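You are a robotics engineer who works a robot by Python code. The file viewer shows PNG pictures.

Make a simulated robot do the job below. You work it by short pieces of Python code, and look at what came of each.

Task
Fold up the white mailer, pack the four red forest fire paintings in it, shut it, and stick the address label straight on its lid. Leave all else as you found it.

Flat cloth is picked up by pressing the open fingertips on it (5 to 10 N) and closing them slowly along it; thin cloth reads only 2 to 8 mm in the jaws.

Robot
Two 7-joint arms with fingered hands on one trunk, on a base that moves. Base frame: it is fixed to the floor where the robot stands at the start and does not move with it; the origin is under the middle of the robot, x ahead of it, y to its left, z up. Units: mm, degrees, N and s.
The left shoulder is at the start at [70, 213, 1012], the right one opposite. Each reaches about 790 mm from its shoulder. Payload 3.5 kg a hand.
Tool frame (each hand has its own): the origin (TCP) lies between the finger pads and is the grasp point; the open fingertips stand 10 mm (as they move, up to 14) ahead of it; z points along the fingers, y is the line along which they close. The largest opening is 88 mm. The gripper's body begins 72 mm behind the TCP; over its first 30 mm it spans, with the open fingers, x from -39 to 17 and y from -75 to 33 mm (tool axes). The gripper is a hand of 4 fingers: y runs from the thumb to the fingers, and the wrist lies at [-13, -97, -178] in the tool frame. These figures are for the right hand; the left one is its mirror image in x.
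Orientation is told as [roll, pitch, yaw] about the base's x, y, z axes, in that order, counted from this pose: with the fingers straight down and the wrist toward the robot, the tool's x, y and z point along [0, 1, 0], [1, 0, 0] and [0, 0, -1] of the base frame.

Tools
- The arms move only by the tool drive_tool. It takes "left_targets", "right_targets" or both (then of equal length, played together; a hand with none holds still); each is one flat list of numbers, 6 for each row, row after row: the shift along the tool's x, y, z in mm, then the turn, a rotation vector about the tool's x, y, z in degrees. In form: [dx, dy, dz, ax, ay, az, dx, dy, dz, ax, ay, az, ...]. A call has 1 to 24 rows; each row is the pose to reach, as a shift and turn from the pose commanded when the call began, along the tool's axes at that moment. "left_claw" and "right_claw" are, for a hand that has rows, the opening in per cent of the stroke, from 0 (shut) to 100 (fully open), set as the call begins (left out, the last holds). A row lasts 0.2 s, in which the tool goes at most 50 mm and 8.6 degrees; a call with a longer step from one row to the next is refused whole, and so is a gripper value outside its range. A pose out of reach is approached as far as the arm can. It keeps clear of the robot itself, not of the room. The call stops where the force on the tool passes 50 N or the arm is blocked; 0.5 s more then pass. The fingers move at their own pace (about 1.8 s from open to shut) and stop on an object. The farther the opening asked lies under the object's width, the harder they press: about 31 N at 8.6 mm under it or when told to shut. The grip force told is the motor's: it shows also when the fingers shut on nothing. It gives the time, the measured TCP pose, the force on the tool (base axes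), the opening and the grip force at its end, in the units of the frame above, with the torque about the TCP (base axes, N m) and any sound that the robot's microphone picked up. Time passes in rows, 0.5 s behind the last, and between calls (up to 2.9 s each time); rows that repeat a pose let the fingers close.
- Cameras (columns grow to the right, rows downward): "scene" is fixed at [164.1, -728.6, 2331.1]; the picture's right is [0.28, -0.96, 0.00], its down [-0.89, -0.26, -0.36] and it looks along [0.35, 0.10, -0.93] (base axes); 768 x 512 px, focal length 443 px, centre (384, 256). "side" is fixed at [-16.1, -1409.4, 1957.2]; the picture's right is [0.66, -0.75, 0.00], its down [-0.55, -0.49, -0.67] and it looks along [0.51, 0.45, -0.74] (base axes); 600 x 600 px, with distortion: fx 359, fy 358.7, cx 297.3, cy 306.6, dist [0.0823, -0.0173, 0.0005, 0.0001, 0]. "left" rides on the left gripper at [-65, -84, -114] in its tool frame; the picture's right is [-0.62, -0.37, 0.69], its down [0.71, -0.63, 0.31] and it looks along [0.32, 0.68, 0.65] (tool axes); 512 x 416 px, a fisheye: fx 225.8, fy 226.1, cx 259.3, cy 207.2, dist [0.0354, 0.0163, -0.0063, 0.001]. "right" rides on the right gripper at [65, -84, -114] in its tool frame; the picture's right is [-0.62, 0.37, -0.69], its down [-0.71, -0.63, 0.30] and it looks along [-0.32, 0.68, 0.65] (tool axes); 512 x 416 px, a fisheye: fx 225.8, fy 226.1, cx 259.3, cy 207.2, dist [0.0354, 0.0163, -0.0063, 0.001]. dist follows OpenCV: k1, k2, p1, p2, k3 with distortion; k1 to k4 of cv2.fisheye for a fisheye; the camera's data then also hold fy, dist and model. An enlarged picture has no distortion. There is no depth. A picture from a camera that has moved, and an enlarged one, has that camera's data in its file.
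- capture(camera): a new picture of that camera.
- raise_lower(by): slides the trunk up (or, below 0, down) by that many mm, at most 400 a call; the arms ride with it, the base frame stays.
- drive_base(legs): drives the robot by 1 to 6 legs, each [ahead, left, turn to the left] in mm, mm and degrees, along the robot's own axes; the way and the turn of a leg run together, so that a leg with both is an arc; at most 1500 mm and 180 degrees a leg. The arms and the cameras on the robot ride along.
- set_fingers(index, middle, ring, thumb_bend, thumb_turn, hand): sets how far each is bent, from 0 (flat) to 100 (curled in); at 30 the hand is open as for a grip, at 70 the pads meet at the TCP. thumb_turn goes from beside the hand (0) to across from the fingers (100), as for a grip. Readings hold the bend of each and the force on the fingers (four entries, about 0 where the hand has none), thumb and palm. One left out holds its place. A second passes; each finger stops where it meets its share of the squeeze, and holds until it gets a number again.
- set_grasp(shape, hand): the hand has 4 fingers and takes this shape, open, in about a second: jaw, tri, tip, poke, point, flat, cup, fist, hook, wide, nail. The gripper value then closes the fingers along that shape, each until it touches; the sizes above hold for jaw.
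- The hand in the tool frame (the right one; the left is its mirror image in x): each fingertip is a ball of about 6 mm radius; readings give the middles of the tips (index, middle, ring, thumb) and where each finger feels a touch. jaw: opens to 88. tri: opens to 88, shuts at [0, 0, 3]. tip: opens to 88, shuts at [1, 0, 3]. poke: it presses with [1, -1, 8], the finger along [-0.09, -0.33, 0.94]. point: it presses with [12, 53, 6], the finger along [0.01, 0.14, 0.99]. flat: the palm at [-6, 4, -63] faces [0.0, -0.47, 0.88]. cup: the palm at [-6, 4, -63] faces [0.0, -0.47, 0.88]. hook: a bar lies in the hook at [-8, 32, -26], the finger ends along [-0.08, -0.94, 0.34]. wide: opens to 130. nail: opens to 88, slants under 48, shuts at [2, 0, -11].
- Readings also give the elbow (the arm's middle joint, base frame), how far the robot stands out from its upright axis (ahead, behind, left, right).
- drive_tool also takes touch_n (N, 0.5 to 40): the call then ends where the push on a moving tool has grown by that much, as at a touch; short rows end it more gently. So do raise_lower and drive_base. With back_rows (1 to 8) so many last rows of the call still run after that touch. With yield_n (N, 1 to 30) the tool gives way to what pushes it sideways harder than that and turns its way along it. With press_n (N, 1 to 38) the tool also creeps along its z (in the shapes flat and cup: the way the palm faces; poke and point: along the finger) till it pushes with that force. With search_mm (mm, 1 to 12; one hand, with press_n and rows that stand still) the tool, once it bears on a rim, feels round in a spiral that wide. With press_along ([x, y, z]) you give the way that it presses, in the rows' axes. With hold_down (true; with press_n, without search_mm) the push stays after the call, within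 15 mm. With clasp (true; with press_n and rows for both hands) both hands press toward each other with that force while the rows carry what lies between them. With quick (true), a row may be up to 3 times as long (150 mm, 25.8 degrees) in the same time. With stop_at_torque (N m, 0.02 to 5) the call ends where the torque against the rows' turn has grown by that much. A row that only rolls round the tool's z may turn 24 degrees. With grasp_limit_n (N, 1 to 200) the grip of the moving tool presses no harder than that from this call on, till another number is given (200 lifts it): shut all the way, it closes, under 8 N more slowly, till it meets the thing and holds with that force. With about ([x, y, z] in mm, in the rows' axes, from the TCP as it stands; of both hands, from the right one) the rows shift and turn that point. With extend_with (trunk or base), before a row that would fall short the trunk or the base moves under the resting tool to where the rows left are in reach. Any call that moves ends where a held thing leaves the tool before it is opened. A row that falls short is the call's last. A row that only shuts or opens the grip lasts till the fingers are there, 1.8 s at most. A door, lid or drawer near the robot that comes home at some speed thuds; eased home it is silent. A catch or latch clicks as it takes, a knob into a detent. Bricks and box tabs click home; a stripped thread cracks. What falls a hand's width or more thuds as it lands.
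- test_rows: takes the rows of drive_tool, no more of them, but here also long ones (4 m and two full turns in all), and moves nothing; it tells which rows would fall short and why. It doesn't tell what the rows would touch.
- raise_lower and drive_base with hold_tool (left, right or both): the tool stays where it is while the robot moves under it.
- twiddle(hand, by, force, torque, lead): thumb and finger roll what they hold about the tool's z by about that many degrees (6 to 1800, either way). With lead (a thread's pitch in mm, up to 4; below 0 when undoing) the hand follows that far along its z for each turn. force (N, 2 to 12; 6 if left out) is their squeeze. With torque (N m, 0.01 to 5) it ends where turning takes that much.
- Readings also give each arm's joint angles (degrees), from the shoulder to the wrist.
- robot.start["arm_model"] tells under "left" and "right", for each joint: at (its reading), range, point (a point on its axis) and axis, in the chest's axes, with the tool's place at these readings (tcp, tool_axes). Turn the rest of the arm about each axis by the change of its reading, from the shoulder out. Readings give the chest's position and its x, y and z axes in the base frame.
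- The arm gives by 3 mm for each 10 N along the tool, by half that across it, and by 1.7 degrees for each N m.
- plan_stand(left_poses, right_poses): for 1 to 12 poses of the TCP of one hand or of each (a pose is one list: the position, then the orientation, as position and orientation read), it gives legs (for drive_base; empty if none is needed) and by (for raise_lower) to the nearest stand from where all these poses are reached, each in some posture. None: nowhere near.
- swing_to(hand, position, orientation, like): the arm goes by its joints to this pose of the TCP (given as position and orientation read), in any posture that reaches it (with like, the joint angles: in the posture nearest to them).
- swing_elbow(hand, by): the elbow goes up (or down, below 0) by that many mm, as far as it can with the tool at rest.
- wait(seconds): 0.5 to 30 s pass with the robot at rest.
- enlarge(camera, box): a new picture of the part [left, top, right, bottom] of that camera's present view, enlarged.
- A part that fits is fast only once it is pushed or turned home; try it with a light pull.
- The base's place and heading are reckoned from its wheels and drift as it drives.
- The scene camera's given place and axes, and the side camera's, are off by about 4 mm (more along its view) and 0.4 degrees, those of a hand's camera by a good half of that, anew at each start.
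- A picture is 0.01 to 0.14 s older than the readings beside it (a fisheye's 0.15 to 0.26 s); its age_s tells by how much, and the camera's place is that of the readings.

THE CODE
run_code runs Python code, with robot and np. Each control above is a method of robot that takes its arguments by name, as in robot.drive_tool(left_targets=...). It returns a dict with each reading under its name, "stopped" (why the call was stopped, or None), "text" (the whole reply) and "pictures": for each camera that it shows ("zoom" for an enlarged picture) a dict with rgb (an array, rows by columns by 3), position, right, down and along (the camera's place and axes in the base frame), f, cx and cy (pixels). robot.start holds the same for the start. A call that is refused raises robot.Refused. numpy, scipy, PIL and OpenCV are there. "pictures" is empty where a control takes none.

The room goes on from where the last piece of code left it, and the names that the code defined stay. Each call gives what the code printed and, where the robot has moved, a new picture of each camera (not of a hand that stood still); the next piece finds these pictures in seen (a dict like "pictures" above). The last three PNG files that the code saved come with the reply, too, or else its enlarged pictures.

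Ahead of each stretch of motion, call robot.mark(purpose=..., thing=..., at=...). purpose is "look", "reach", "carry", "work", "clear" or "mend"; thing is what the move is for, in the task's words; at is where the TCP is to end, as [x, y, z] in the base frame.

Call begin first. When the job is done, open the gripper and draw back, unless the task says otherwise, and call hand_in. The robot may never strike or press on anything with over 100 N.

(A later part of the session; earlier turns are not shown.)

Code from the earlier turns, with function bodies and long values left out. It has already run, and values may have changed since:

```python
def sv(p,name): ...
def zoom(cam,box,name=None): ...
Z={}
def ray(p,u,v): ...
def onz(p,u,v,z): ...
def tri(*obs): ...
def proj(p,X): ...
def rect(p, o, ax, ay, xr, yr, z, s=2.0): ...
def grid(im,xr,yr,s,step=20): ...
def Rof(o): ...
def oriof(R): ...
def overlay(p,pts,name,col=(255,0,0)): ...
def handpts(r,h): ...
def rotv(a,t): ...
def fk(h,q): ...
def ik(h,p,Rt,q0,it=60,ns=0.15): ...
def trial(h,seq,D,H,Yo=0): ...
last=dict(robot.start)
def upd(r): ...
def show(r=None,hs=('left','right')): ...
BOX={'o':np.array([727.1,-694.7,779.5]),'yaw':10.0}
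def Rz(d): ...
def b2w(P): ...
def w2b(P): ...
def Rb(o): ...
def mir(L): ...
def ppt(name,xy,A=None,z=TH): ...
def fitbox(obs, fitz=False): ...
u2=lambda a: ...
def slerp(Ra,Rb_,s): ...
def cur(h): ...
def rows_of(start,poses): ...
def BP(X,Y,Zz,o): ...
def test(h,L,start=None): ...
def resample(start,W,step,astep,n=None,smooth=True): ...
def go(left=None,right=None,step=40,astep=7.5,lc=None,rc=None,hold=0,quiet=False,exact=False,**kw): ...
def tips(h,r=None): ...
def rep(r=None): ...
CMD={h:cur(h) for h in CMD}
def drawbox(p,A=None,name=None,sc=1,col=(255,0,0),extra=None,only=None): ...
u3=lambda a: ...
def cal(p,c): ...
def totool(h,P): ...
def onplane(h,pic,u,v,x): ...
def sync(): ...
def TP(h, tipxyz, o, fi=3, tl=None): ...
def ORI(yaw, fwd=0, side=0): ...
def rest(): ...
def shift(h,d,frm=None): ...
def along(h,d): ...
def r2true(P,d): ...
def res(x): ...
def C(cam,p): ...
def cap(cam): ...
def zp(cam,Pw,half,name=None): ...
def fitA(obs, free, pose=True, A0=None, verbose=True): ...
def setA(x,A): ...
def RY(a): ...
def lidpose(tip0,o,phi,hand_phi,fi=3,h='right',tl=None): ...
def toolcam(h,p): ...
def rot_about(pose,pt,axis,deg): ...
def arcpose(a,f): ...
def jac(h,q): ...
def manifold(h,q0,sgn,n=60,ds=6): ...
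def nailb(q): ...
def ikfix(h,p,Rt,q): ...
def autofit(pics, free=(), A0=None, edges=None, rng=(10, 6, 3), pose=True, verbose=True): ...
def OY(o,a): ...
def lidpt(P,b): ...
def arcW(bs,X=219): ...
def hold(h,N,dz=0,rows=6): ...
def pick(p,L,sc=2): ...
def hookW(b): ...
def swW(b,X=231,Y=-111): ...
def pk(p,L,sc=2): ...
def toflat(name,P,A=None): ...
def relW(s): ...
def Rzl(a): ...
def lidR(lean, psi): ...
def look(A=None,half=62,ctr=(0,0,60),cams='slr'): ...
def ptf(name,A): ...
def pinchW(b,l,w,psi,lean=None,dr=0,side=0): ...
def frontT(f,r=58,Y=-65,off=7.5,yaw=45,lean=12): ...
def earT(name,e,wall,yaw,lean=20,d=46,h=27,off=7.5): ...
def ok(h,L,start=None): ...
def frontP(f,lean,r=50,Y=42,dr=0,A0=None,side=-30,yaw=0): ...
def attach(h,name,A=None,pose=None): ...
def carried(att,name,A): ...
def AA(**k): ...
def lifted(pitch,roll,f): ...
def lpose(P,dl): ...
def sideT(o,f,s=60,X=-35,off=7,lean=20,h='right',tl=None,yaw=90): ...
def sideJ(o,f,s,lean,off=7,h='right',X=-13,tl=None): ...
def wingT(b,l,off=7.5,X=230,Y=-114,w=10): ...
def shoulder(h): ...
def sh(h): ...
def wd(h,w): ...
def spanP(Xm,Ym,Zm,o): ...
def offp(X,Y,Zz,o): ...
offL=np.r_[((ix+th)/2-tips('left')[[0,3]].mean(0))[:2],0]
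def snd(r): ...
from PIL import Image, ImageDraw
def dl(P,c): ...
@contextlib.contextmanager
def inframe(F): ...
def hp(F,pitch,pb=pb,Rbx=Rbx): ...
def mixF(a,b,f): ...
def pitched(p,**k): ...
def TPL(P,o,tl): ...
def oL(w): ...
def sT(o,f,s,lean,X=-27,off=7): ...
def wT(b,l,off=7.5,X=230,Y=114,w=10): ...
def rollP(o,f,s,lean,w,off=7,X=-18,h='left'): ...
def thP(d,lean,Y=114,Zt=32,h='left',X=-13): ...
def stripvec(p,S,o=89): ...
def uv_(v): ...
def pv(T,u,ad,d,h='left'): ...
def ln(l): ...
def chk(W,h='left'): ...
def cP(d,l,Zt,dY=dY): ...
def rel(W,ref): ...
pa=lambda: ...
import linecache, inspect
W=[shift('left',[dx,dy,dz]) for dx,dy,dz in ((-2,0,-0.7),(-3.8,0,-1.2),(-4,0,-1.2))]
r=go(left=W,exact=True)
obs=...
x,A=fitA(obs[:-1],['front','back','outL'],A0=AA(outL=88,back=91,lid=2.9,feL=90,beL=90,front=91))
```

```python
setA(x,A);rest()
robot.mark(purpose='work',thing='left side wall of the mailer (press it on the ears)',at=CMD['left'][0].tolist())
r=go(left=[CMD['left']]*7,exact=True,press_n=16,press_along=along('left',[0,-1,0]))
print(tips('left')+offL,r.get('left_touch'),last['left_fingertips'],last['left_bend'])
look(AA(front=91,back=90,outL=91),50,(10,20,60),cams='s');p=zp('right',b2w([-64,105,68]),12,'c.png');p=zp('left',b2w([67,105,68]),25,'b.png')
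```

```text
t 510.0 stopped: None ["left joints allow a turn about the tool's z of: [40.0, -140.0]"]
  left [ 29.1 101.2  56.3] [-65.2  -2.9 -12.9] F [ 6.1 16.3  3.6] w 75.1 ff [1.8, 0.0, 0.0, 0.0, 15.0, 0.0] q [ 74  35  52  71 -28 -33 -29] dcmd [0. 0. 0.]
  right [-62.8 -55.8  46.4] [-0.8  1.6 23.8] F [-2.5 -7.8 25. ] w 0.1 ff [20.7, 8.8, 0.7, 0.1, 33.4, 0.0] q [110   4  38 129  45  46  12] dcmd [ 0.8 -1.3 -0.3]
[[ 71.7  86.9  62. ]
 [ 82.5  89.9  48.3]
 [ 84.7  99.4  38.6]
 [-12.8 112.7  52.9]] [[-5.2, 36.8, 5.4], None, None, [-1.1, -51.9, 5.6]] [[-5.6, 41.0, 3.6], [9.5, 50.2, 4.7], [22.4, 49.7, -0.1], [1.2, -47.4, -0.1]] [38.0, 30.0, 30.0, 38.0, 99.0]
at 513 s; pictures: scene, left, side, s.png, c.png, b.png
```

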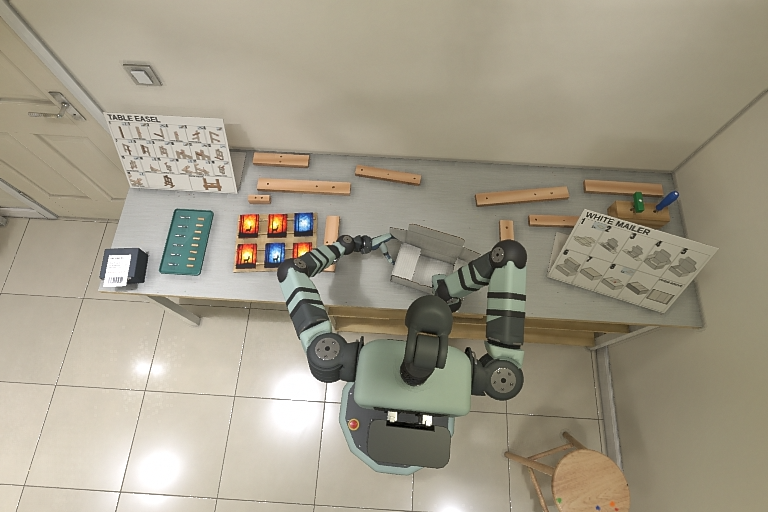

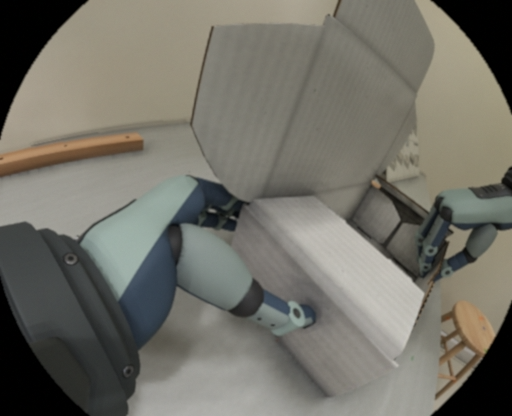

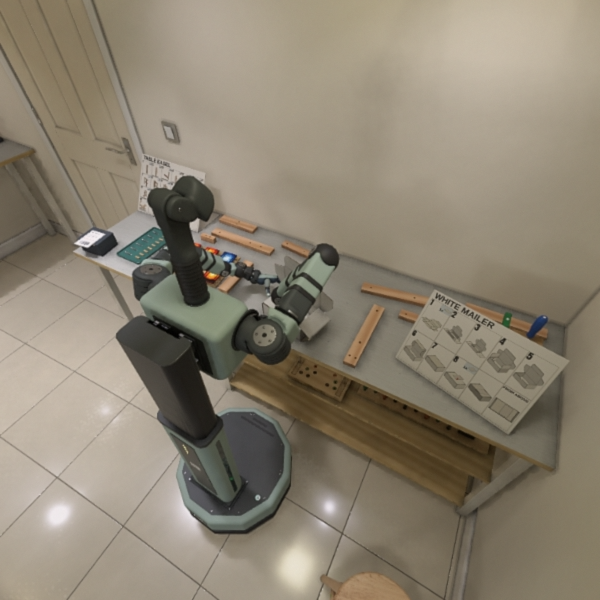

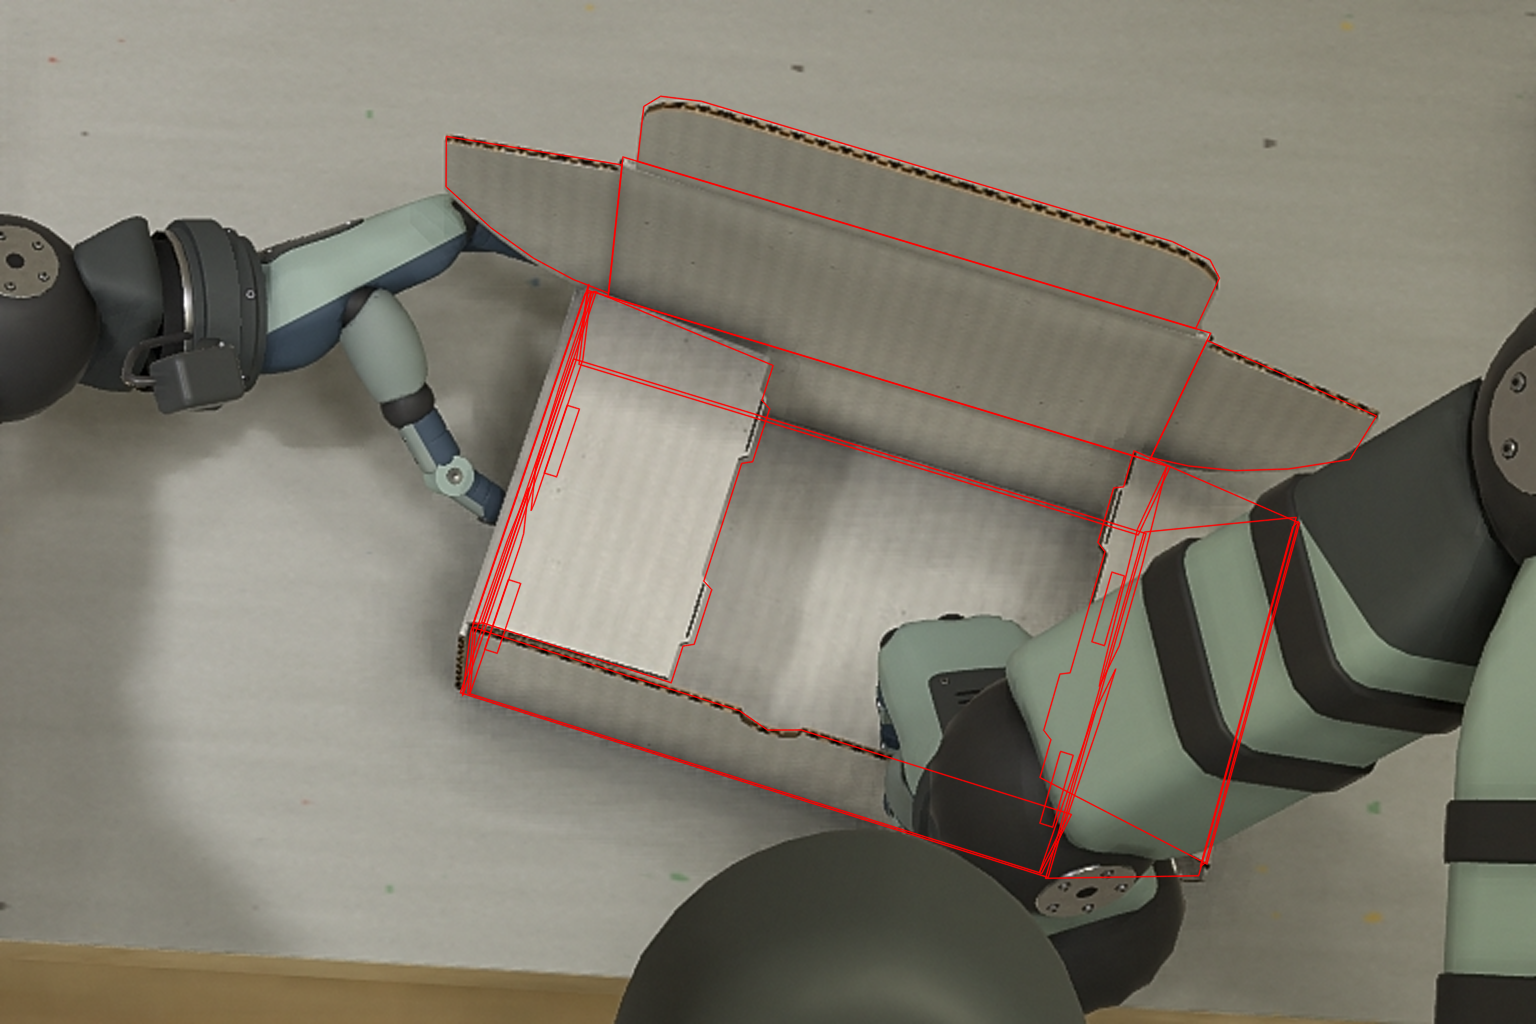

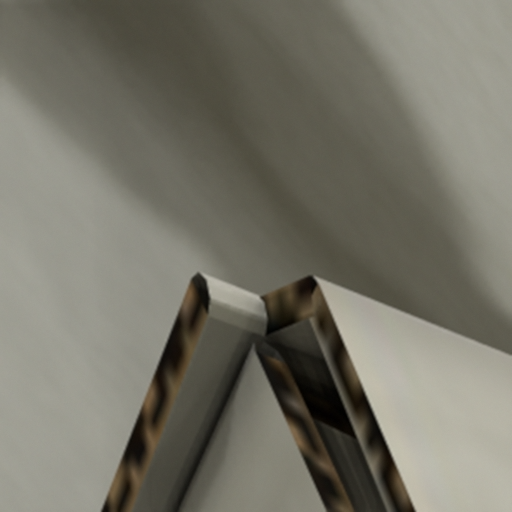

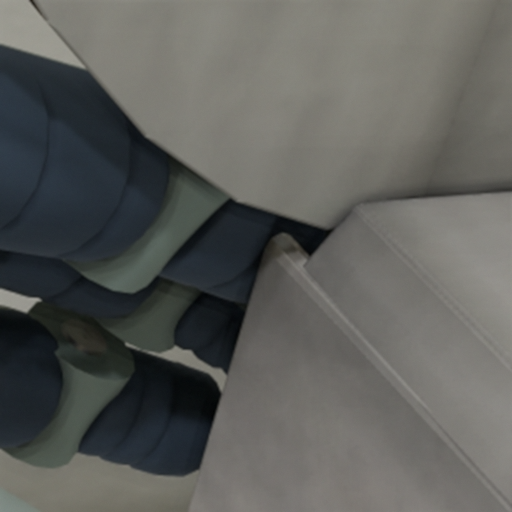

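```python
def Rua(u,ad):
    u=uv_(u);a=uv_(np.array(ad,float)-u*(u@np.array(ad,float)));return Rz(BOX['yaw'])@np.c_[np.cross(u,a),u,a]
from scipy.spatial.transform import Rotation as RR, Slerp
def rollpath(h,Rs,tls,tl0=None,rad=7,extra=None):
    # thumb tip rolls on the outside of the side wall while the hand takes the orientations Rs
    p,R=CMD[h];tl0=np.array(last[h+'_fingertips'][3]) if tl0 is None else np.array(tl0)
    T=p+R@tl0;n=Rz(BOX['yaw'])@np.array([0,1 if h=='left' else -1,0]);W=[]
    for k,(R2,tl) in enumerate(zip(Rs,tls)):
        T=T+np.cross(RR.from_matrix(R2@R.T).as_rotvec(),rad*n);R=R2
        e=Rz(BOX['yaw'])@np.array(extra[k],float) if extra is not None else 0
        W.append((T+e-R@np.array(tl,float),R))
    return W
def rinterp(R0,Rs,step=8):
    Rs=[R0]+list(Rs);a=np.r_[0,np.cumsum([np.degrees(RR.from_matrix(Rs[i+1]@Rs[i].T).magnitude()) for i in range(len(Rs)-1)])]
    n=int(np.ceil(a[-1]/step));return list(Slerp(a,RR.from_matrix(Rs))(np.linspace(0,a[-1],n+1)[1:]).as_matrix())
R0=CMD['left'][1];tl=np.array(last['left_fingertips'][3])
Wd_=rollpath('left',[Rz(a)@R0 for a in (2,6,11,16,20,21)],[tl]*6)
for w in Wd_: print(w2b(w[0]+w[1]@np.array(last['left_fingertips'][0]))+offL,w2b(w[0]+w[1]@tl)+offL)
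print((Rz(-BOX['yaw'])@Wd_[-1][1])[:,1:].T,ok('left',Wd_))
```

```text
[72.3 89.9 62. ] [-13.  112.7  52.9]
[73.2 95.9 62. ] [-13.5 112.7  52.9]
[ 73.7 103.5  62. ] [-14.1 112.7  52.9]
[ 73.6 111.2  62. ] [-14.7 112.7  52.9]
[ 73.  117.3  62. ] [-15.2 112.7  52.9]
[ 72.7 118.9  62. ] [-15.3 112.7  52.9]
[[ 1.   0.1  0.1]
 [ 0.1 -0.9 -0.4]] True
at 515 s; pictures: scene, side
```

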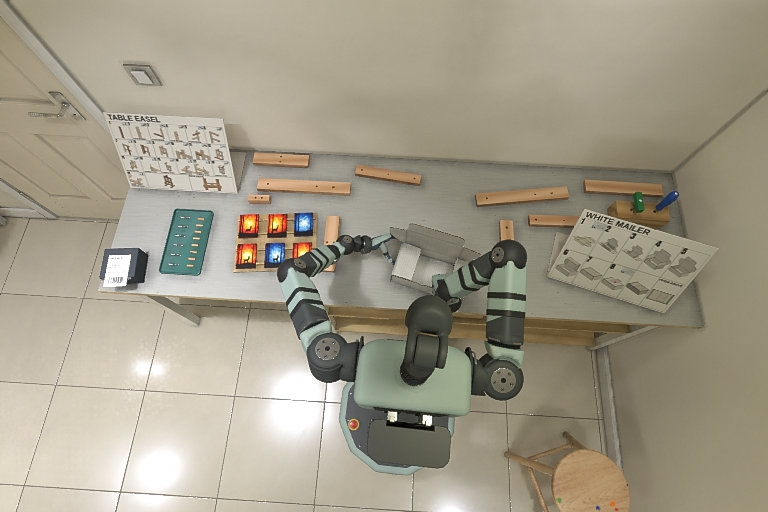

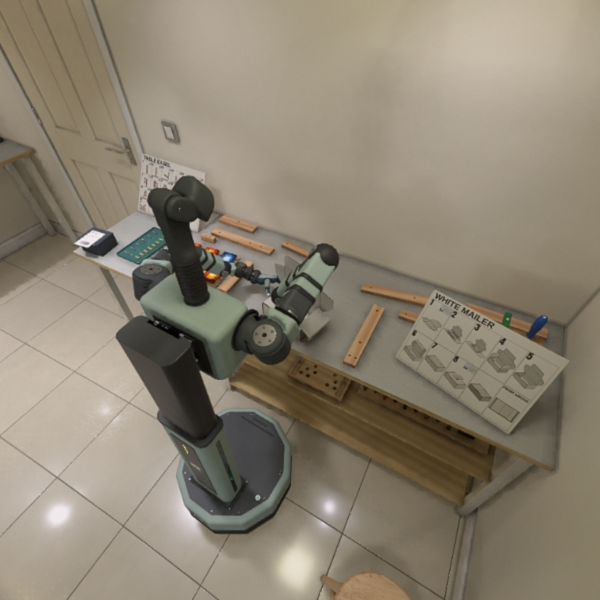

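```python
r=go(right=[shift('right',[-1.3,0,0])]*2,exact=True,press_n=25,hold_down=True,press_along=along('right',[0,0,-1]),quiet=True)
CMD['left']=cur('left');R0=CMD['left'][1];tl=np.array(last['left_fingertips'][3])
Wd_=rollpath('left',[Rz(a)@R0 for a in (3,8,14,19,22)],[tl]*5,extra=[(0.3*k,0,0) for k in range(1,6)])
pa=lambda: along('left',[0,-1,0])
r=go(left=Wd_,exact=True,press_n=16,press_along=pa())
print(tips('left')+offL,r.get('left_touch'),last['left_fingertips'],last['left_bend'])
look(AA(front=90,back=90,outL=91),50,(10,20,60),cams='s');p=zp('right',b2w([-64,105,68]),12,'c.png')
```

```text
t 519.2 stopped: None ["left joints allow a turn about the tool's z of: [60.0, -180.0]"]
  left [ 30.4 105.7  59.3] [-59.6 -20.8  -6.1] F [ 2.2 21.8  6.8] w 76.9 ff [3.5, 0.1, 0.0, 0.1, 21.6, 0.0] q [ 70  38  51  78 -41 -20 -45] dcmd [0. 0. 0.]
  right [-64.8 -58.9  45.1] [-0.9  1.4 23.5] F [ -2.8 -10.   25.9] w 0.1 ff [22.0, 8.8, 0.5, 0.1, 33.3, 0.0] q [110   4  38 129  45  46  13] dcmd [-2.3 -2.8 -1.4]
[[ 67.4 112.   95.7]
 [ 64.1  99.9 100.8]
 [ 64.8  86.1 100.1]
 [ -1.2 105.8  21.7]] [[-11.0, 35.8, -35.7], None, None, [-5.3, -57.3, 4.7]] [[-3.8, 49.2, 2.4], [9.5, 50.2, 4.7], [22.4, 49.7, -0.1], [-1.6, -51.8, 0.4]] [32.0, 30.0, 30.0, 38.0, 96.0]
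at 522 s; pictures: scene, left, side, s.png, c.png
```

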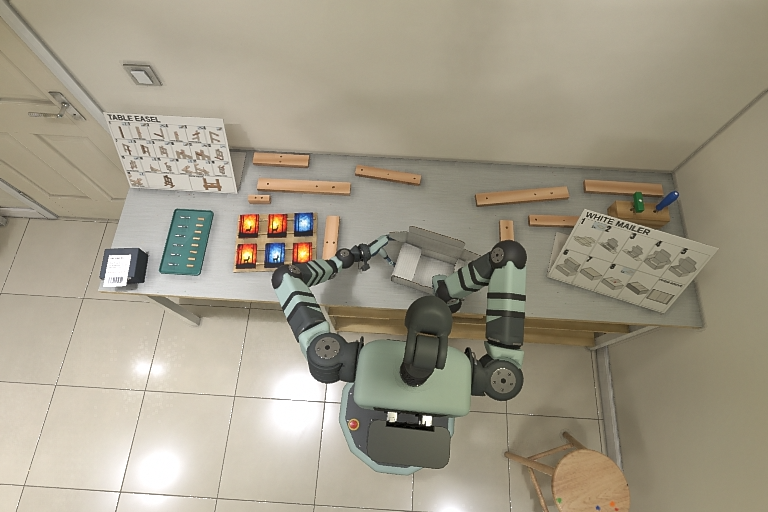

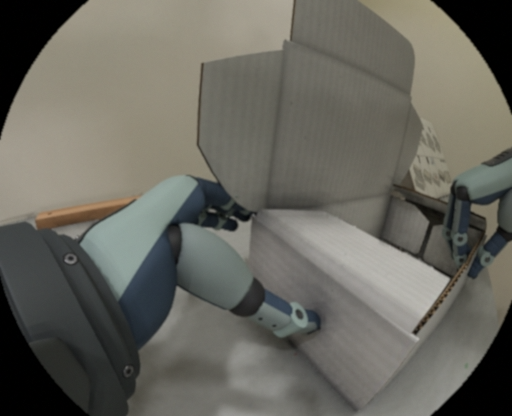

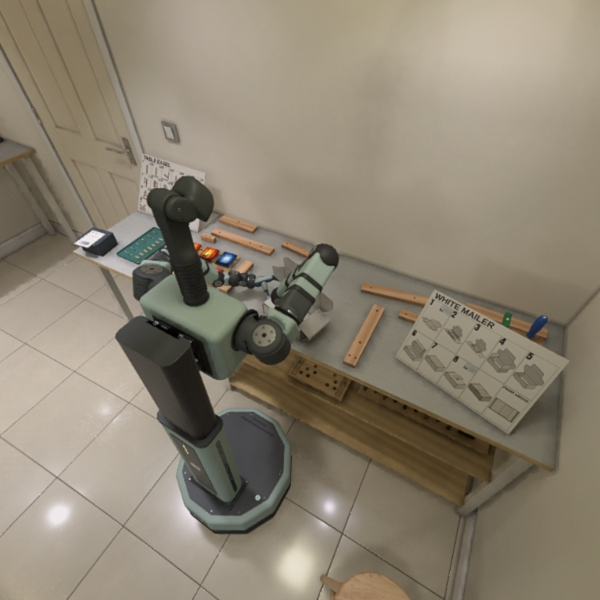

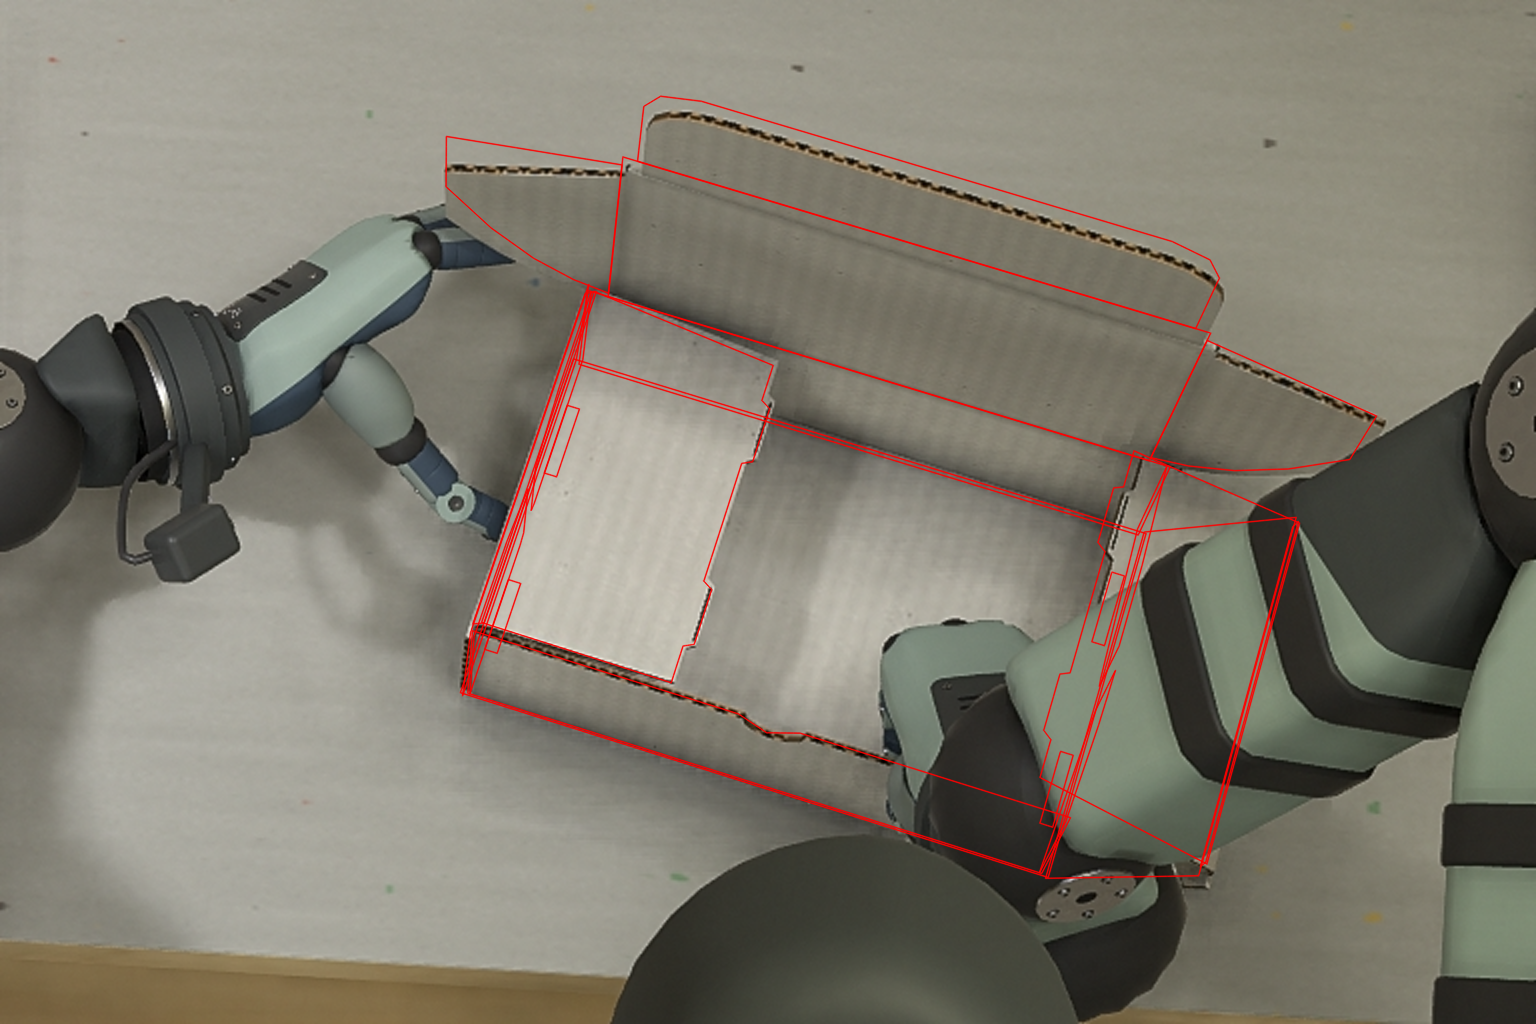

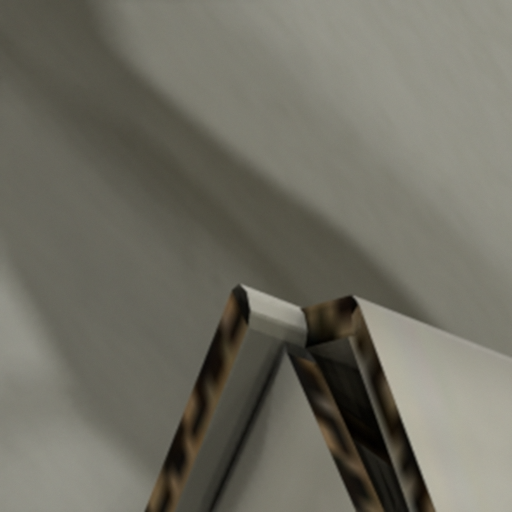

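```python
print(r['text'])
Rn=cur('left')[1];print('actual',np.degrees(RR.from_matrix(Rn@R0.T).as_rotvec()),'plan',np.degrees(RR.from_matrix(Wd_[-1][1]@R0.T).as_rotvec()))
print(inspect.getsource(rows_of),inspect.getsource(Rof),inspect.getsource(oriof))
rest();rep();print(tips('left')+offL)
Rn=cur('left')[1];print('actual',np.degrees(RR.from_matrix(Rn@R0.T).as_rotvec()))
```

```text
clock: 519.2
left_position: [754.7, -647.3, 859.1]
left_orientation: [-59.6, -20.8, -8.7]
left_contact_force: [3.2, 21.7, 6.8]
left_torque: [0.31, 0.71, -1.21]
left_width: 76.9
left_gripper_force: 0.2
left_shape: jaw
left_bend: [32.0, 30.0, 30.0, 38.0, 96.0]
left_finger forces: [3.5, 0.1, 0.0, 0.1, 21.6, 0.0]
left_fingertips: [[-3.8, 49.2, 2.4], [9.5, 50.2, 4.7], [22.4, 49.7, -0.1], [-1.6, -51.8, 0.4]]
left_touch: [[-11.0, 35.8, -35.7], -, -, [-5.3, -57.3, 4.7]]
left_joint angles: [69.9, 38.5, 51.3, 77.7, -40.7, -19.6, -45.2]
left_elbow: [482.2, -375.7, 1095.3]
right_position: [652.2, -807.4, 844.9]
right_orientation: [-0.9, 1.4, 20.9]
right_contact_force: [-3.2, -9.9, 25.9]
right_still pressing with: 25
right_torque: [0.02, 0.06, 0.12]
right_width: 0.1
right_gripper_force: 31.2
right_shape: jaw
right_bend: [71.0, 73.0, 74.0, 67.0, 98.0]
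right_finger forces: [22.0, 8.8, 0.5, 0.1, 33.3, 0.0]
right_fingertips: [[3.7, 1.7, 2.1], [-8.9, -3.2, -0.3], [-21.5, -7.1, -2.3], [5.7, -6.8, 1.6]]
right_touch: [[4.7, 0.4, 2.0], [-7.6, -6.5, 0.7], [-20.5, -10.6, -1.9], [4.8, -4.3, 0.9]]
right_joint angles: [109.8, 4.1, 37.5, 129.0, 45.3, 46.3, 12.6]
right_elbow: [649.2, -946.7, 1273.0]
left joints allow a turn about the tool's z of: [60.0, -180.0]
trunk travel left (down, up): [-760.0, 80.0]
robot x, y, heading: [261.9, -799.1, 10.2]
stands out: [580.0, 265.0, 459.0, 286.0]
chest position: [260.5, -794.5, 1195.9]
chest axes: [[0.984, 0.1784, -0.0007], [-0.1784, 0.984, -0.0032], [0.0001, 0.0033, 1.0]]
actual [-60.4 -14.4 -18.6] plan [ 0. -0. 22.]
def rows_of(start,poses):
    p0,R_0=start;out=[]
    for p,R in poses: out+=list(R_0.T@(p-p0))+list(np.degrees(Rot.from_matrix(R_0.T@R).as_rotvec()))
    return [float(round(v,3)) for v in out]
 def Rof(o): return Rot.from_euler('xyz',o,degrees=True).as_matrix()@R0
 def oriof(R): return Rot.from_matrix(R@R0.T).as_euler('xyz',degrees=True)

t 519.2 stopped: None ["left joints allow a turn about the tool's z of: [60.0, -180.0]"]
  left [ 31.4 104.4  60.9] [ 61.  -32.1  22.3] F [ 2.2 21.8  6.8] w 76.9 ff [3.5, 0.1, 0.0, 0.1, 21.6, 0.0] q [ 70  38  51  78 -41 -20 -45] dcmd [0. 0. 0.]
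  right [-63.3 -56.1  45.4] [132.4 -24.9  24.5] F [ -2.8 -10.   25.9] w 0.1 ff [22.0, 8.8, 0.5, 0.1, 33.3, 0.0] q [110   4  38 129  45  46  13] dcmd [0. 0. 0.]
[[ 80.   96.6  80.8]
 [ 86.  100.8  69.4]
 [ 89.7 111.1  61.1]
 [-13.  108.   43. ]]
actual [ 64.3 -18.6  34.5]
at 524 s; pictures: none, as the robot has not moved
```

```python
R0=np.array([[0,1,0],[1,0,0],[0,0,-1.]])
import types,dis
used=set()
def gl(c):
    o={i.argval for i in dis.get_instructions(c) if i.opname=='LOAD_GLOBAL'}
    for k_ in c.co_consts:
        if isinstance(k_,types.CodeType): o|=gl(k_)
    return o
for nm,fn in list(globals().items()):
    if isinstance(fn,types.FunctionType) and fn.__code__.co_filename.startswith('code'):
        used|={(g) for g in gl(fn.__code__) if g in globals() and not callable(globals()[g])}
print(sorted(used))
rest();rep();print(tips('left')+offL,(Rz(-BOX['yaw'])@CMD['left'][1]).T.round(3).tolist())
print(w2b(CMD['left'][0]+CMD['left'][1]@np.array(last['left_touch'][0]))+offL)
look(AA(front=90,back=90,outL=91),50,(10,20,60),cams='sl')
```

```text
['AM', 'ANG', 'BOX', 'CA', 'CAL', 'CM', 'CMD', 'CP', 'DRIFT', 'Image', 'JT', 'JTL', 'K', 'MT', 'NT', 'NTL', 'OB', 'PAN', 'PIV', 'PT', 'PW', 'R0', 'TH', 'TT', 'Z', 'c', 'cv2', 'd', 'dis', 'last', 'np', 'offL', 'p0', 'p3', 'robot', 'tl', 'types']
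t 519.2 stopped: None ["left joints allow a turn about the tool's z of: [60.0, -180.0]"]
  left [ 31.4 104.1  58.8] [-59.6 -21.4  -5.4] F [ 2.2 21.8  6.8] w 76.9 ff [3.5, 0.1, 0.0, 0.1, 21.6, 0.0] q [ 70  38  51  78 -41 -20 -45] dcmd [0. 0. 0.]
  right [-63.4 -56.3  45.3] [-0.9  1.7 23.6] F [ -2.8 -10.   25.9] w 0.1 ff [22.0, 8.8, 0.5, 0.1, 33.3, 0.0] q [110   4  38 129  45  46  13] dcmd [0. 0. 0.]
[[ 80.   96.2  78.6]
 [ 86.  100.4  67.2]
 [ 89.7 110.7  58.9]
 [-13.  107.8  41. ]] [[0.361, 0.474, -0.803], [0.927, -0.088, 0.365], [0.102, -0.876, -0.471]]
[ 61.1 127.3  97.5]
at 527 s; pictures: s.png, l.png
```

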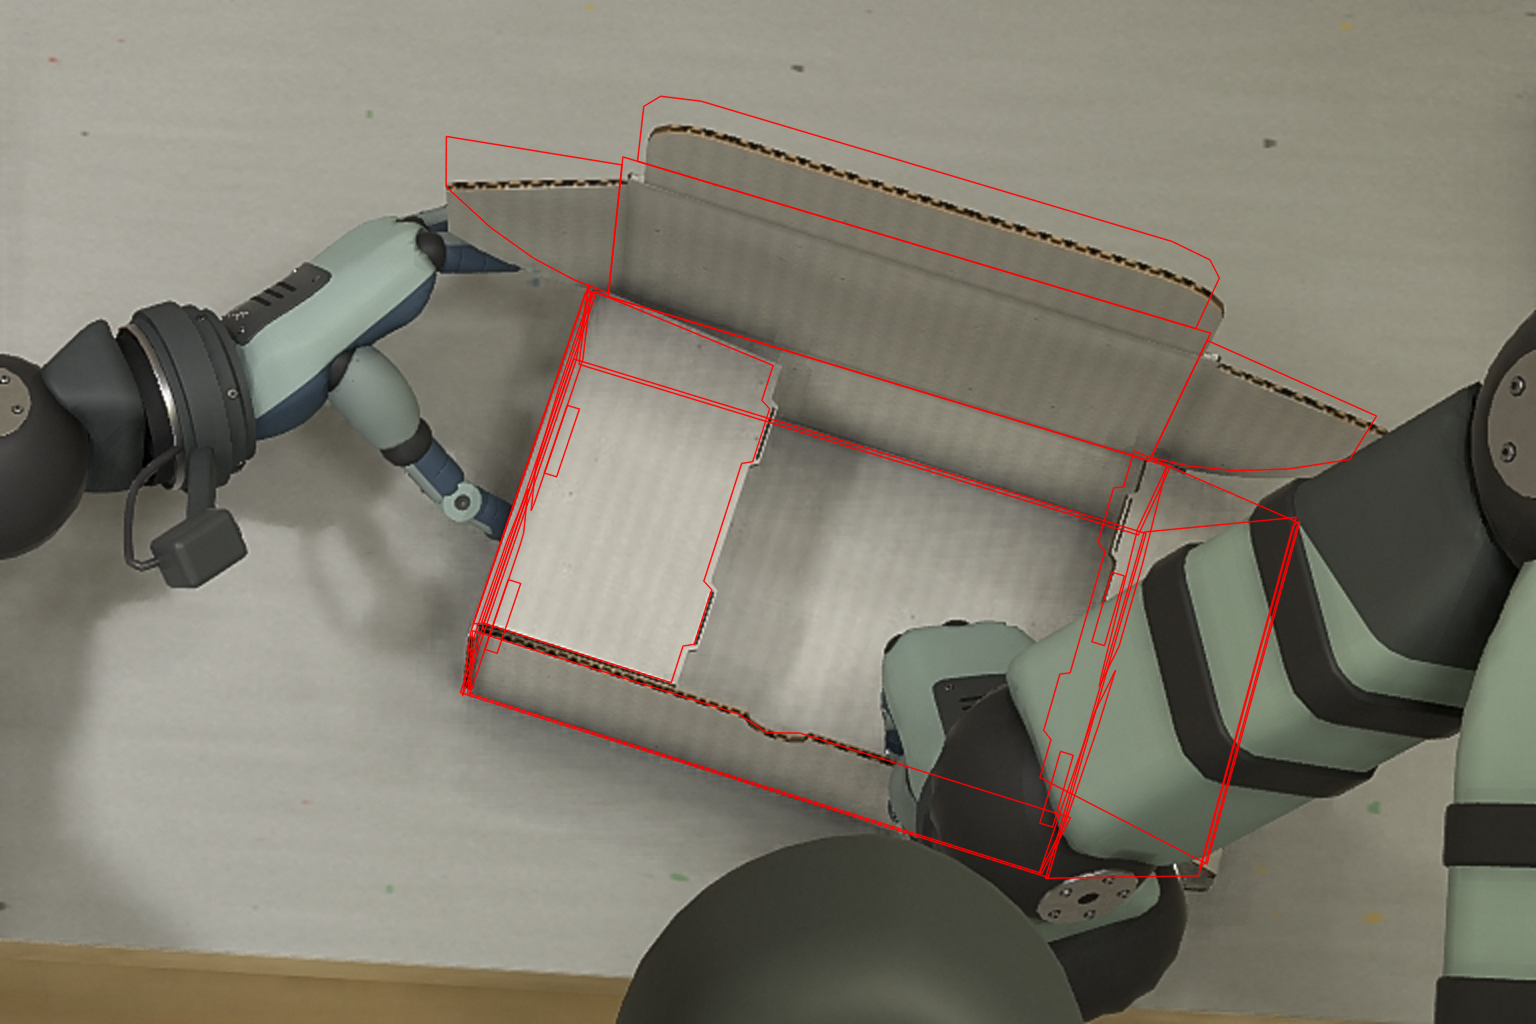

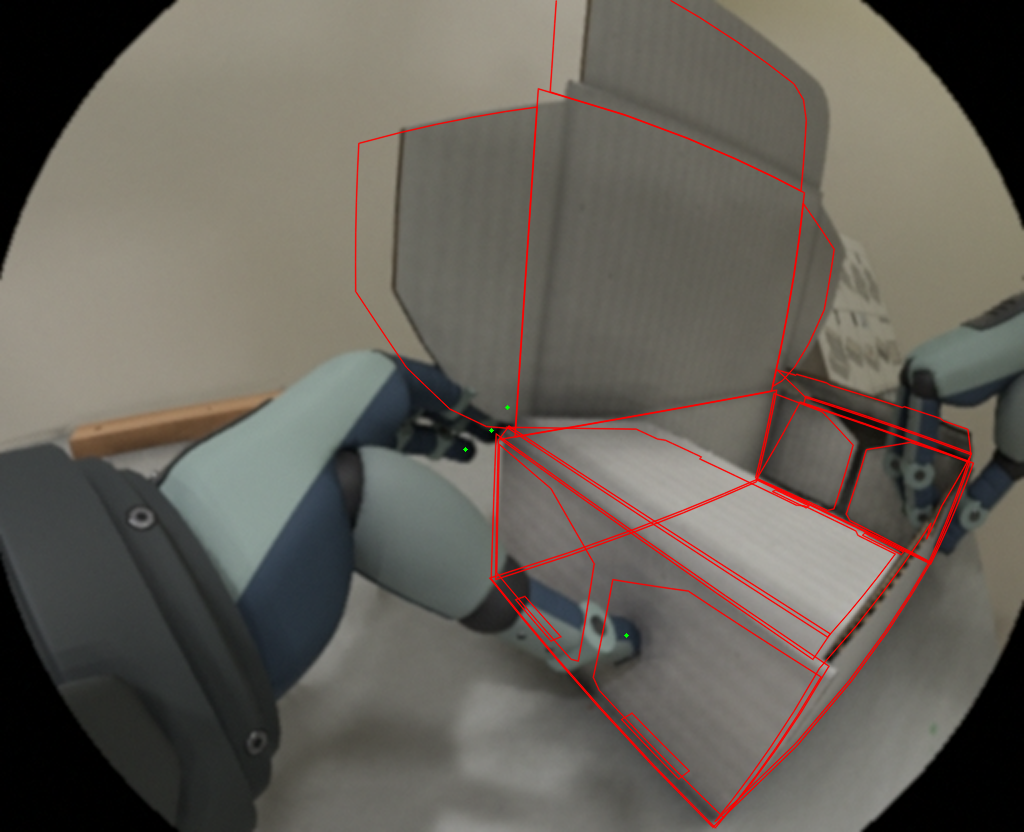

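```python
def showp(W,tls,h='left'):
    for w,t in zip(W,tls):
        f=lambda t_:(w2b(w[0]+w[1]@np.array(t_,float))+offL).round(0).astype(int).tolist();y=-t[1]
        print('T',f(t),'ix',f([-5,y,2]),'rg',f([23,y,0]),'ixk',f([-5,y+12,-35]),'rgk',f([23,y+12,-35]),'uln',f([39,20,-70]),'cam',f([-65,-84,-114]),wd(h,w))
tl3=np.array(last['left_fingertips'][3]);Rc=CMD['left'][1]
Rs=rinterp(Rc,[Rua((0.985,-0.03,0.16),(0.05,-0.89,-0.45)),Rua((0.975,0.15,0.16),(0.2,-0.88,-0.43))],6)
W1=rollpath('left',Rs,[tl3]*len(Rs));showp(W1,[tl3]*len(Rs));print(ok('left',W1))
```

```text
T [-13, 108, 41] ix [85, 98, 71] rg [93, 113, 49] ixk [94, 130, 92] rgk [102, 143, 68] uln [61, 184, 59] cam [-70, 181, 138] 486
T [-13, 108, 41] ix [88, 101, 62] rg [93, 116, 38] ixk [98, 134, 81] rgk [103, 146, 56] uln [61, 186, 50] cam [-62, 182, 142] 486
T [-14, 108, 41] ix [88, 110, 60] rg [91, 124, 36] ixk [96, 143, 78] rgk [99, 156, 53] uln [54, 192, 47] cam [-67, 179, 142] 476
T [-15, 108, 41] ix [87, 120, 59] rg [88, 135, 35] ixk [91, 155, 77] rgk [93, 167, 52] uln [44, 199, 46] cam [-74, 175, 141] 464
True
at 529 s; pictures: scene, side
```

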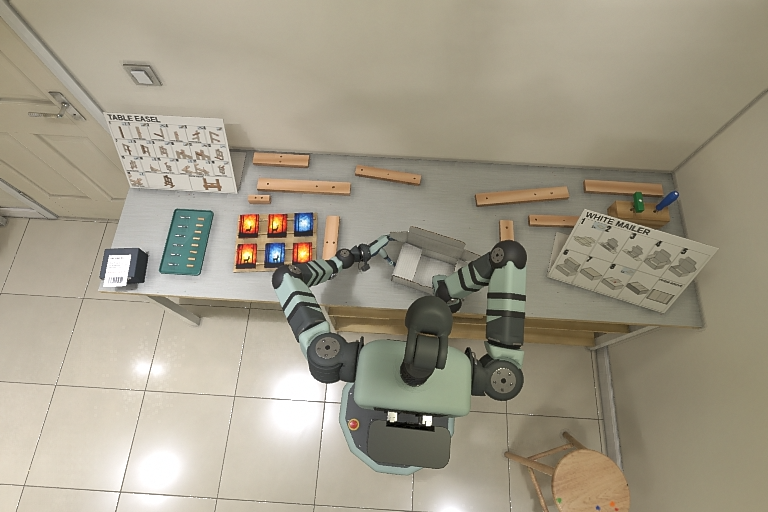

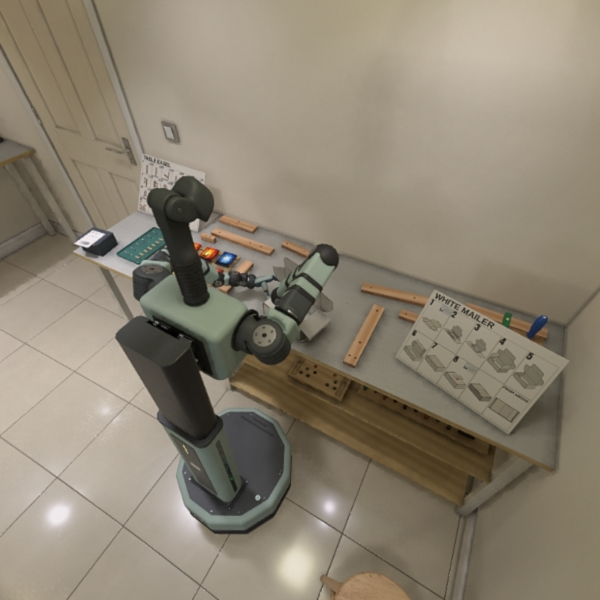

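```python
rest();Rc=CMD['left'][1]
Rs=rinterp(Rc,[Rua((0.985,-0.03,0.16),(0.05,-0.89,-0.45)),Rua((0.975,0.16,0.16),(0.2,-0.88,-0.43))],6)
W1=rollpath('left',Rs,[tl3]*len(Rs))
robot.mark(purpose='mend',thing='left side wall of the mailer (bring the fingers back over it)',at=W1[-1][0].tolist())
r=go(left=W1,exact=True,press_n=17,press_along=pa())
print(tips('left')+offL,r.get('left_touch'),last['left_fingertips'],last['left_bend'])
look(AA(front=90,back=90,outL=91),50,(10,20,60),cams='s');p=zp('right',b2w([-64,105,68]),12,'c.png')
```

```text
t 532.6 stopped: None ["left joints allow a turn about the tool's z of: [50.0, -180.0]"]
  left [ 30.2 111.1  48.3] [-64.8 -10.    9.3] F [ 2.4 16.6  3.6] w 75.3 ff [0.1, 0.0, 0.1, 0.0, 16.7, 0.0] q [ 68  42  53  86 -38  -4 -38] dcmd [0. 0. 0.]
  right [-63.3 -59.3  42.2] [-1.   1.7 23.5] F [ -1.1 -13.9  23.2] w 0.1 ff [23.8, 7.6, 0.0, 0.1, 32.3, 0.1] q [110   4  37 129  46  46  13] dcmd [ 0.6 -1.6 -2.3]
[[ 78.8 113.1  58.5]
 [ 85.  119.4  46.6]
 [ 84.6 129.3  37. ]
 [ -7.3 104.6  38. ]] [None, None, None, [1.8, -48.3, 7.9]] [[-4.5, 45.2, 3.9], [9.5, 50.2, 4.7], [22.4, 49.7, -0.1], [2.6, -43.4, 1.2]] [34.0, 30.0, 30.0, 38.0, 100.0]
at 535 s; pictures: scene, left, side, s.png, c.png
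```

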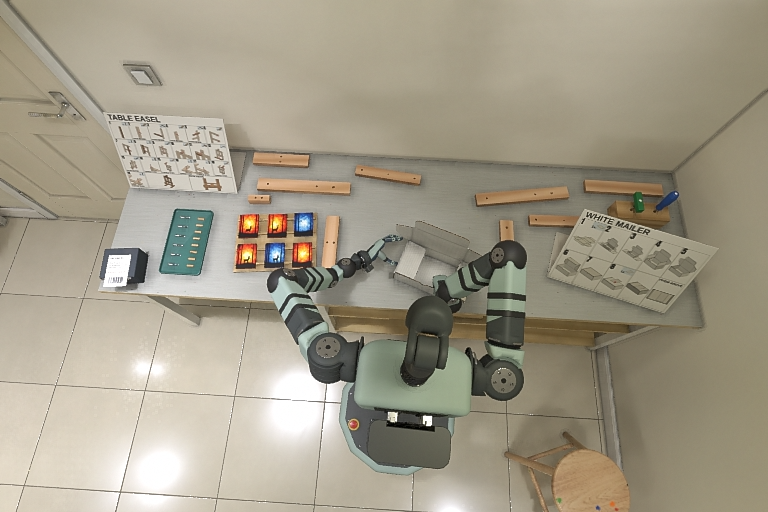

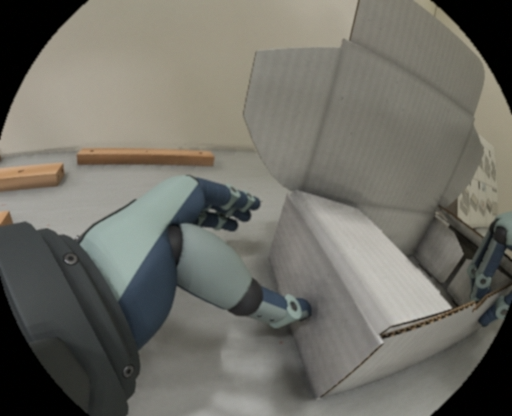

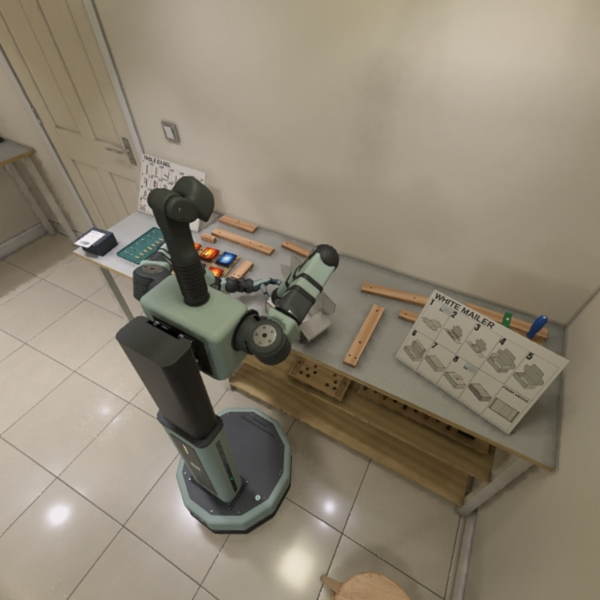

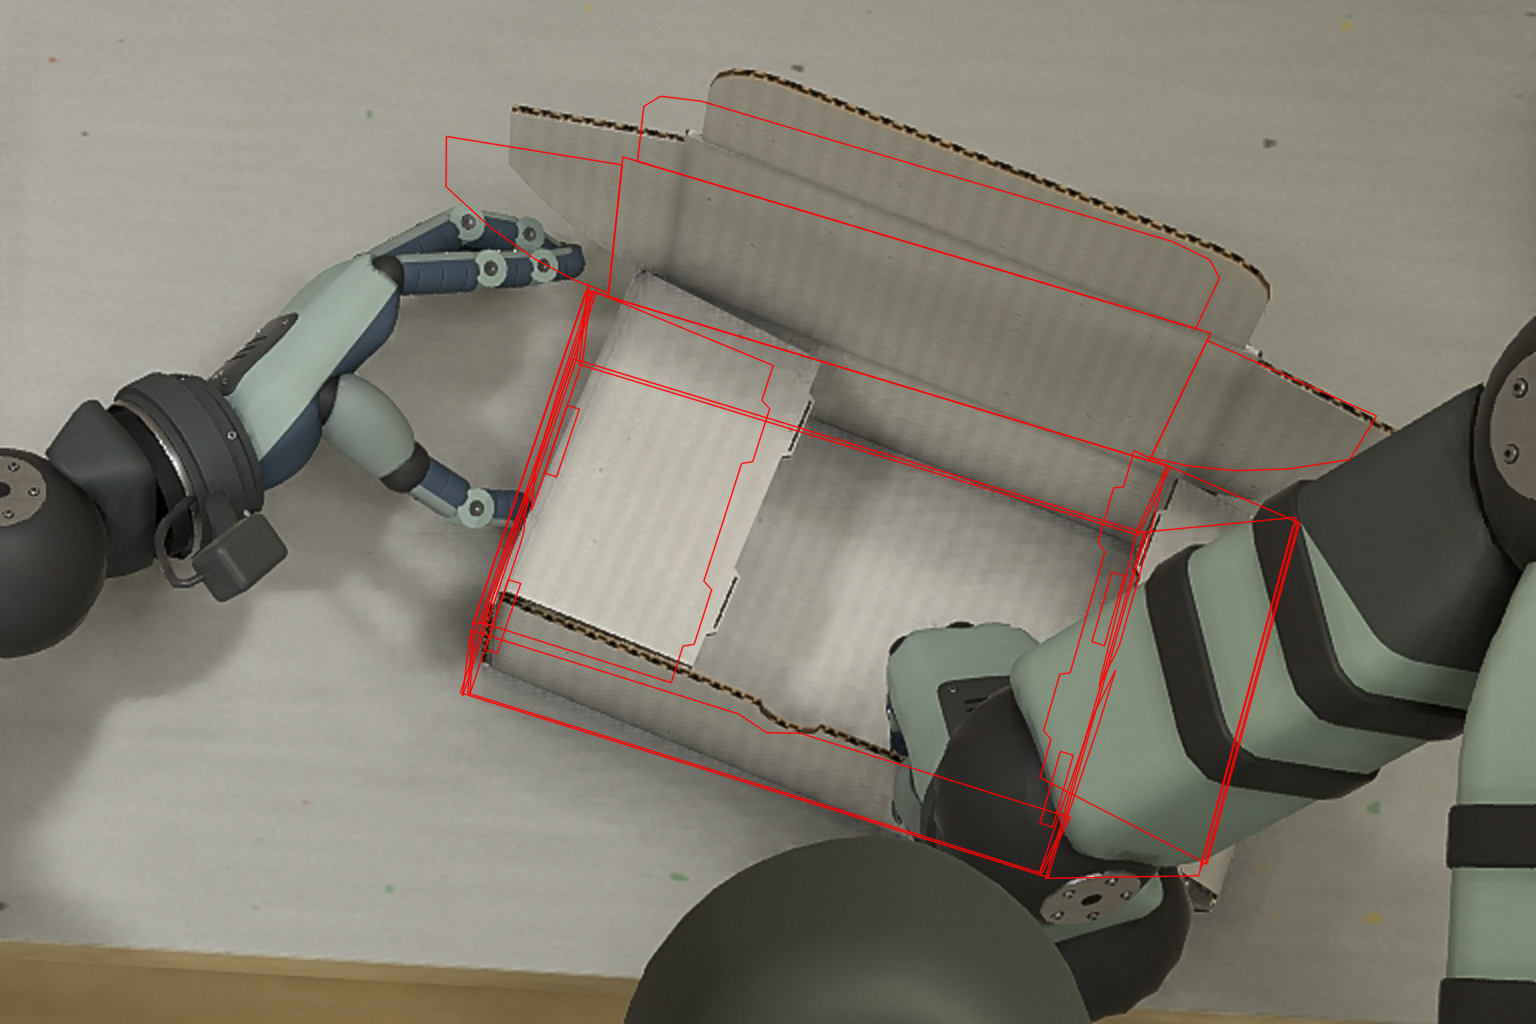

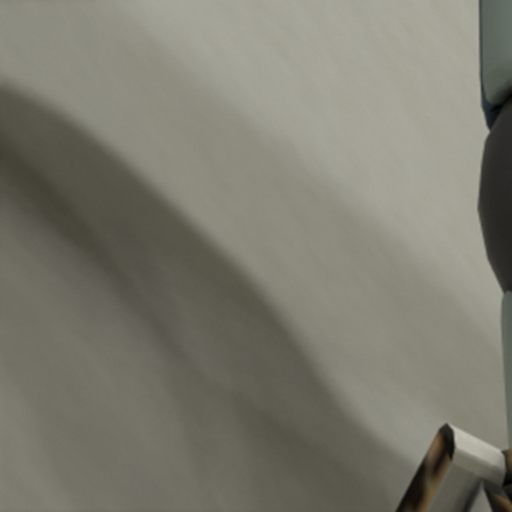

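```python
Z['s2']=zp('scene',b2w([20,0,60]),55);Image.fromarray(Z['s2']['rgb']).resize((1536,1024),Image.BICUBIC).save('a.png')
obs=pk(Z['s'],[(502,592,'front',(-135.5,105)),(513,106,'wingL',(238,157.2)),(1256,349,'lid',(265.7,-97.6)),(690,131,'lid',(265.7,97.6)),(759,701,'front',(-135.5,10.8)),(822,726,'front',(-135.5,-10.8)),(489,664,'outL',(-67.5,107.5)),(640,272,'outL',(67.5,177.9)),(494,602,'outL',(-67.5,177.9)),(821,357,'inL',(61.1,251.4)),(692,667,'inL',(-61.1,251.4))])
x,A=fitA(obs,['front','back','outL','wingL','inL'],A0=AA(outL=91,back=90,lid=3.5,feL=90,beL=90,front=91))
drawbox(Z['s2'],A,'b.png',2) if False else None
p=cap('right');u_,v_=proj(p,Rz(x[2])@[-64,105,68]+np.r_[x[:2],799.8])[0];zoom('right',[int(u_-14),int(v_-14),int(u_+14),int(v_+14)],'c.png')
```

```text
pose [ 722.1 -762.8   -7.5] angles {'front': 92.3, 'back': 88.3, 'outL': 89.8, 'wingL': 2.9, 'inL': 55.0} 
res [ 0.2  1.2 -0.3 -0.1  1.1  0.6 -0.8 -0.6  0.4 -0.4 -0.7 -0.7 -0.2  1.4  0.7 -1.7 -0.3  0.2  0.2  0.4 -0.2 -0.5]
at 539 s; pictures: a.png, c.png
```

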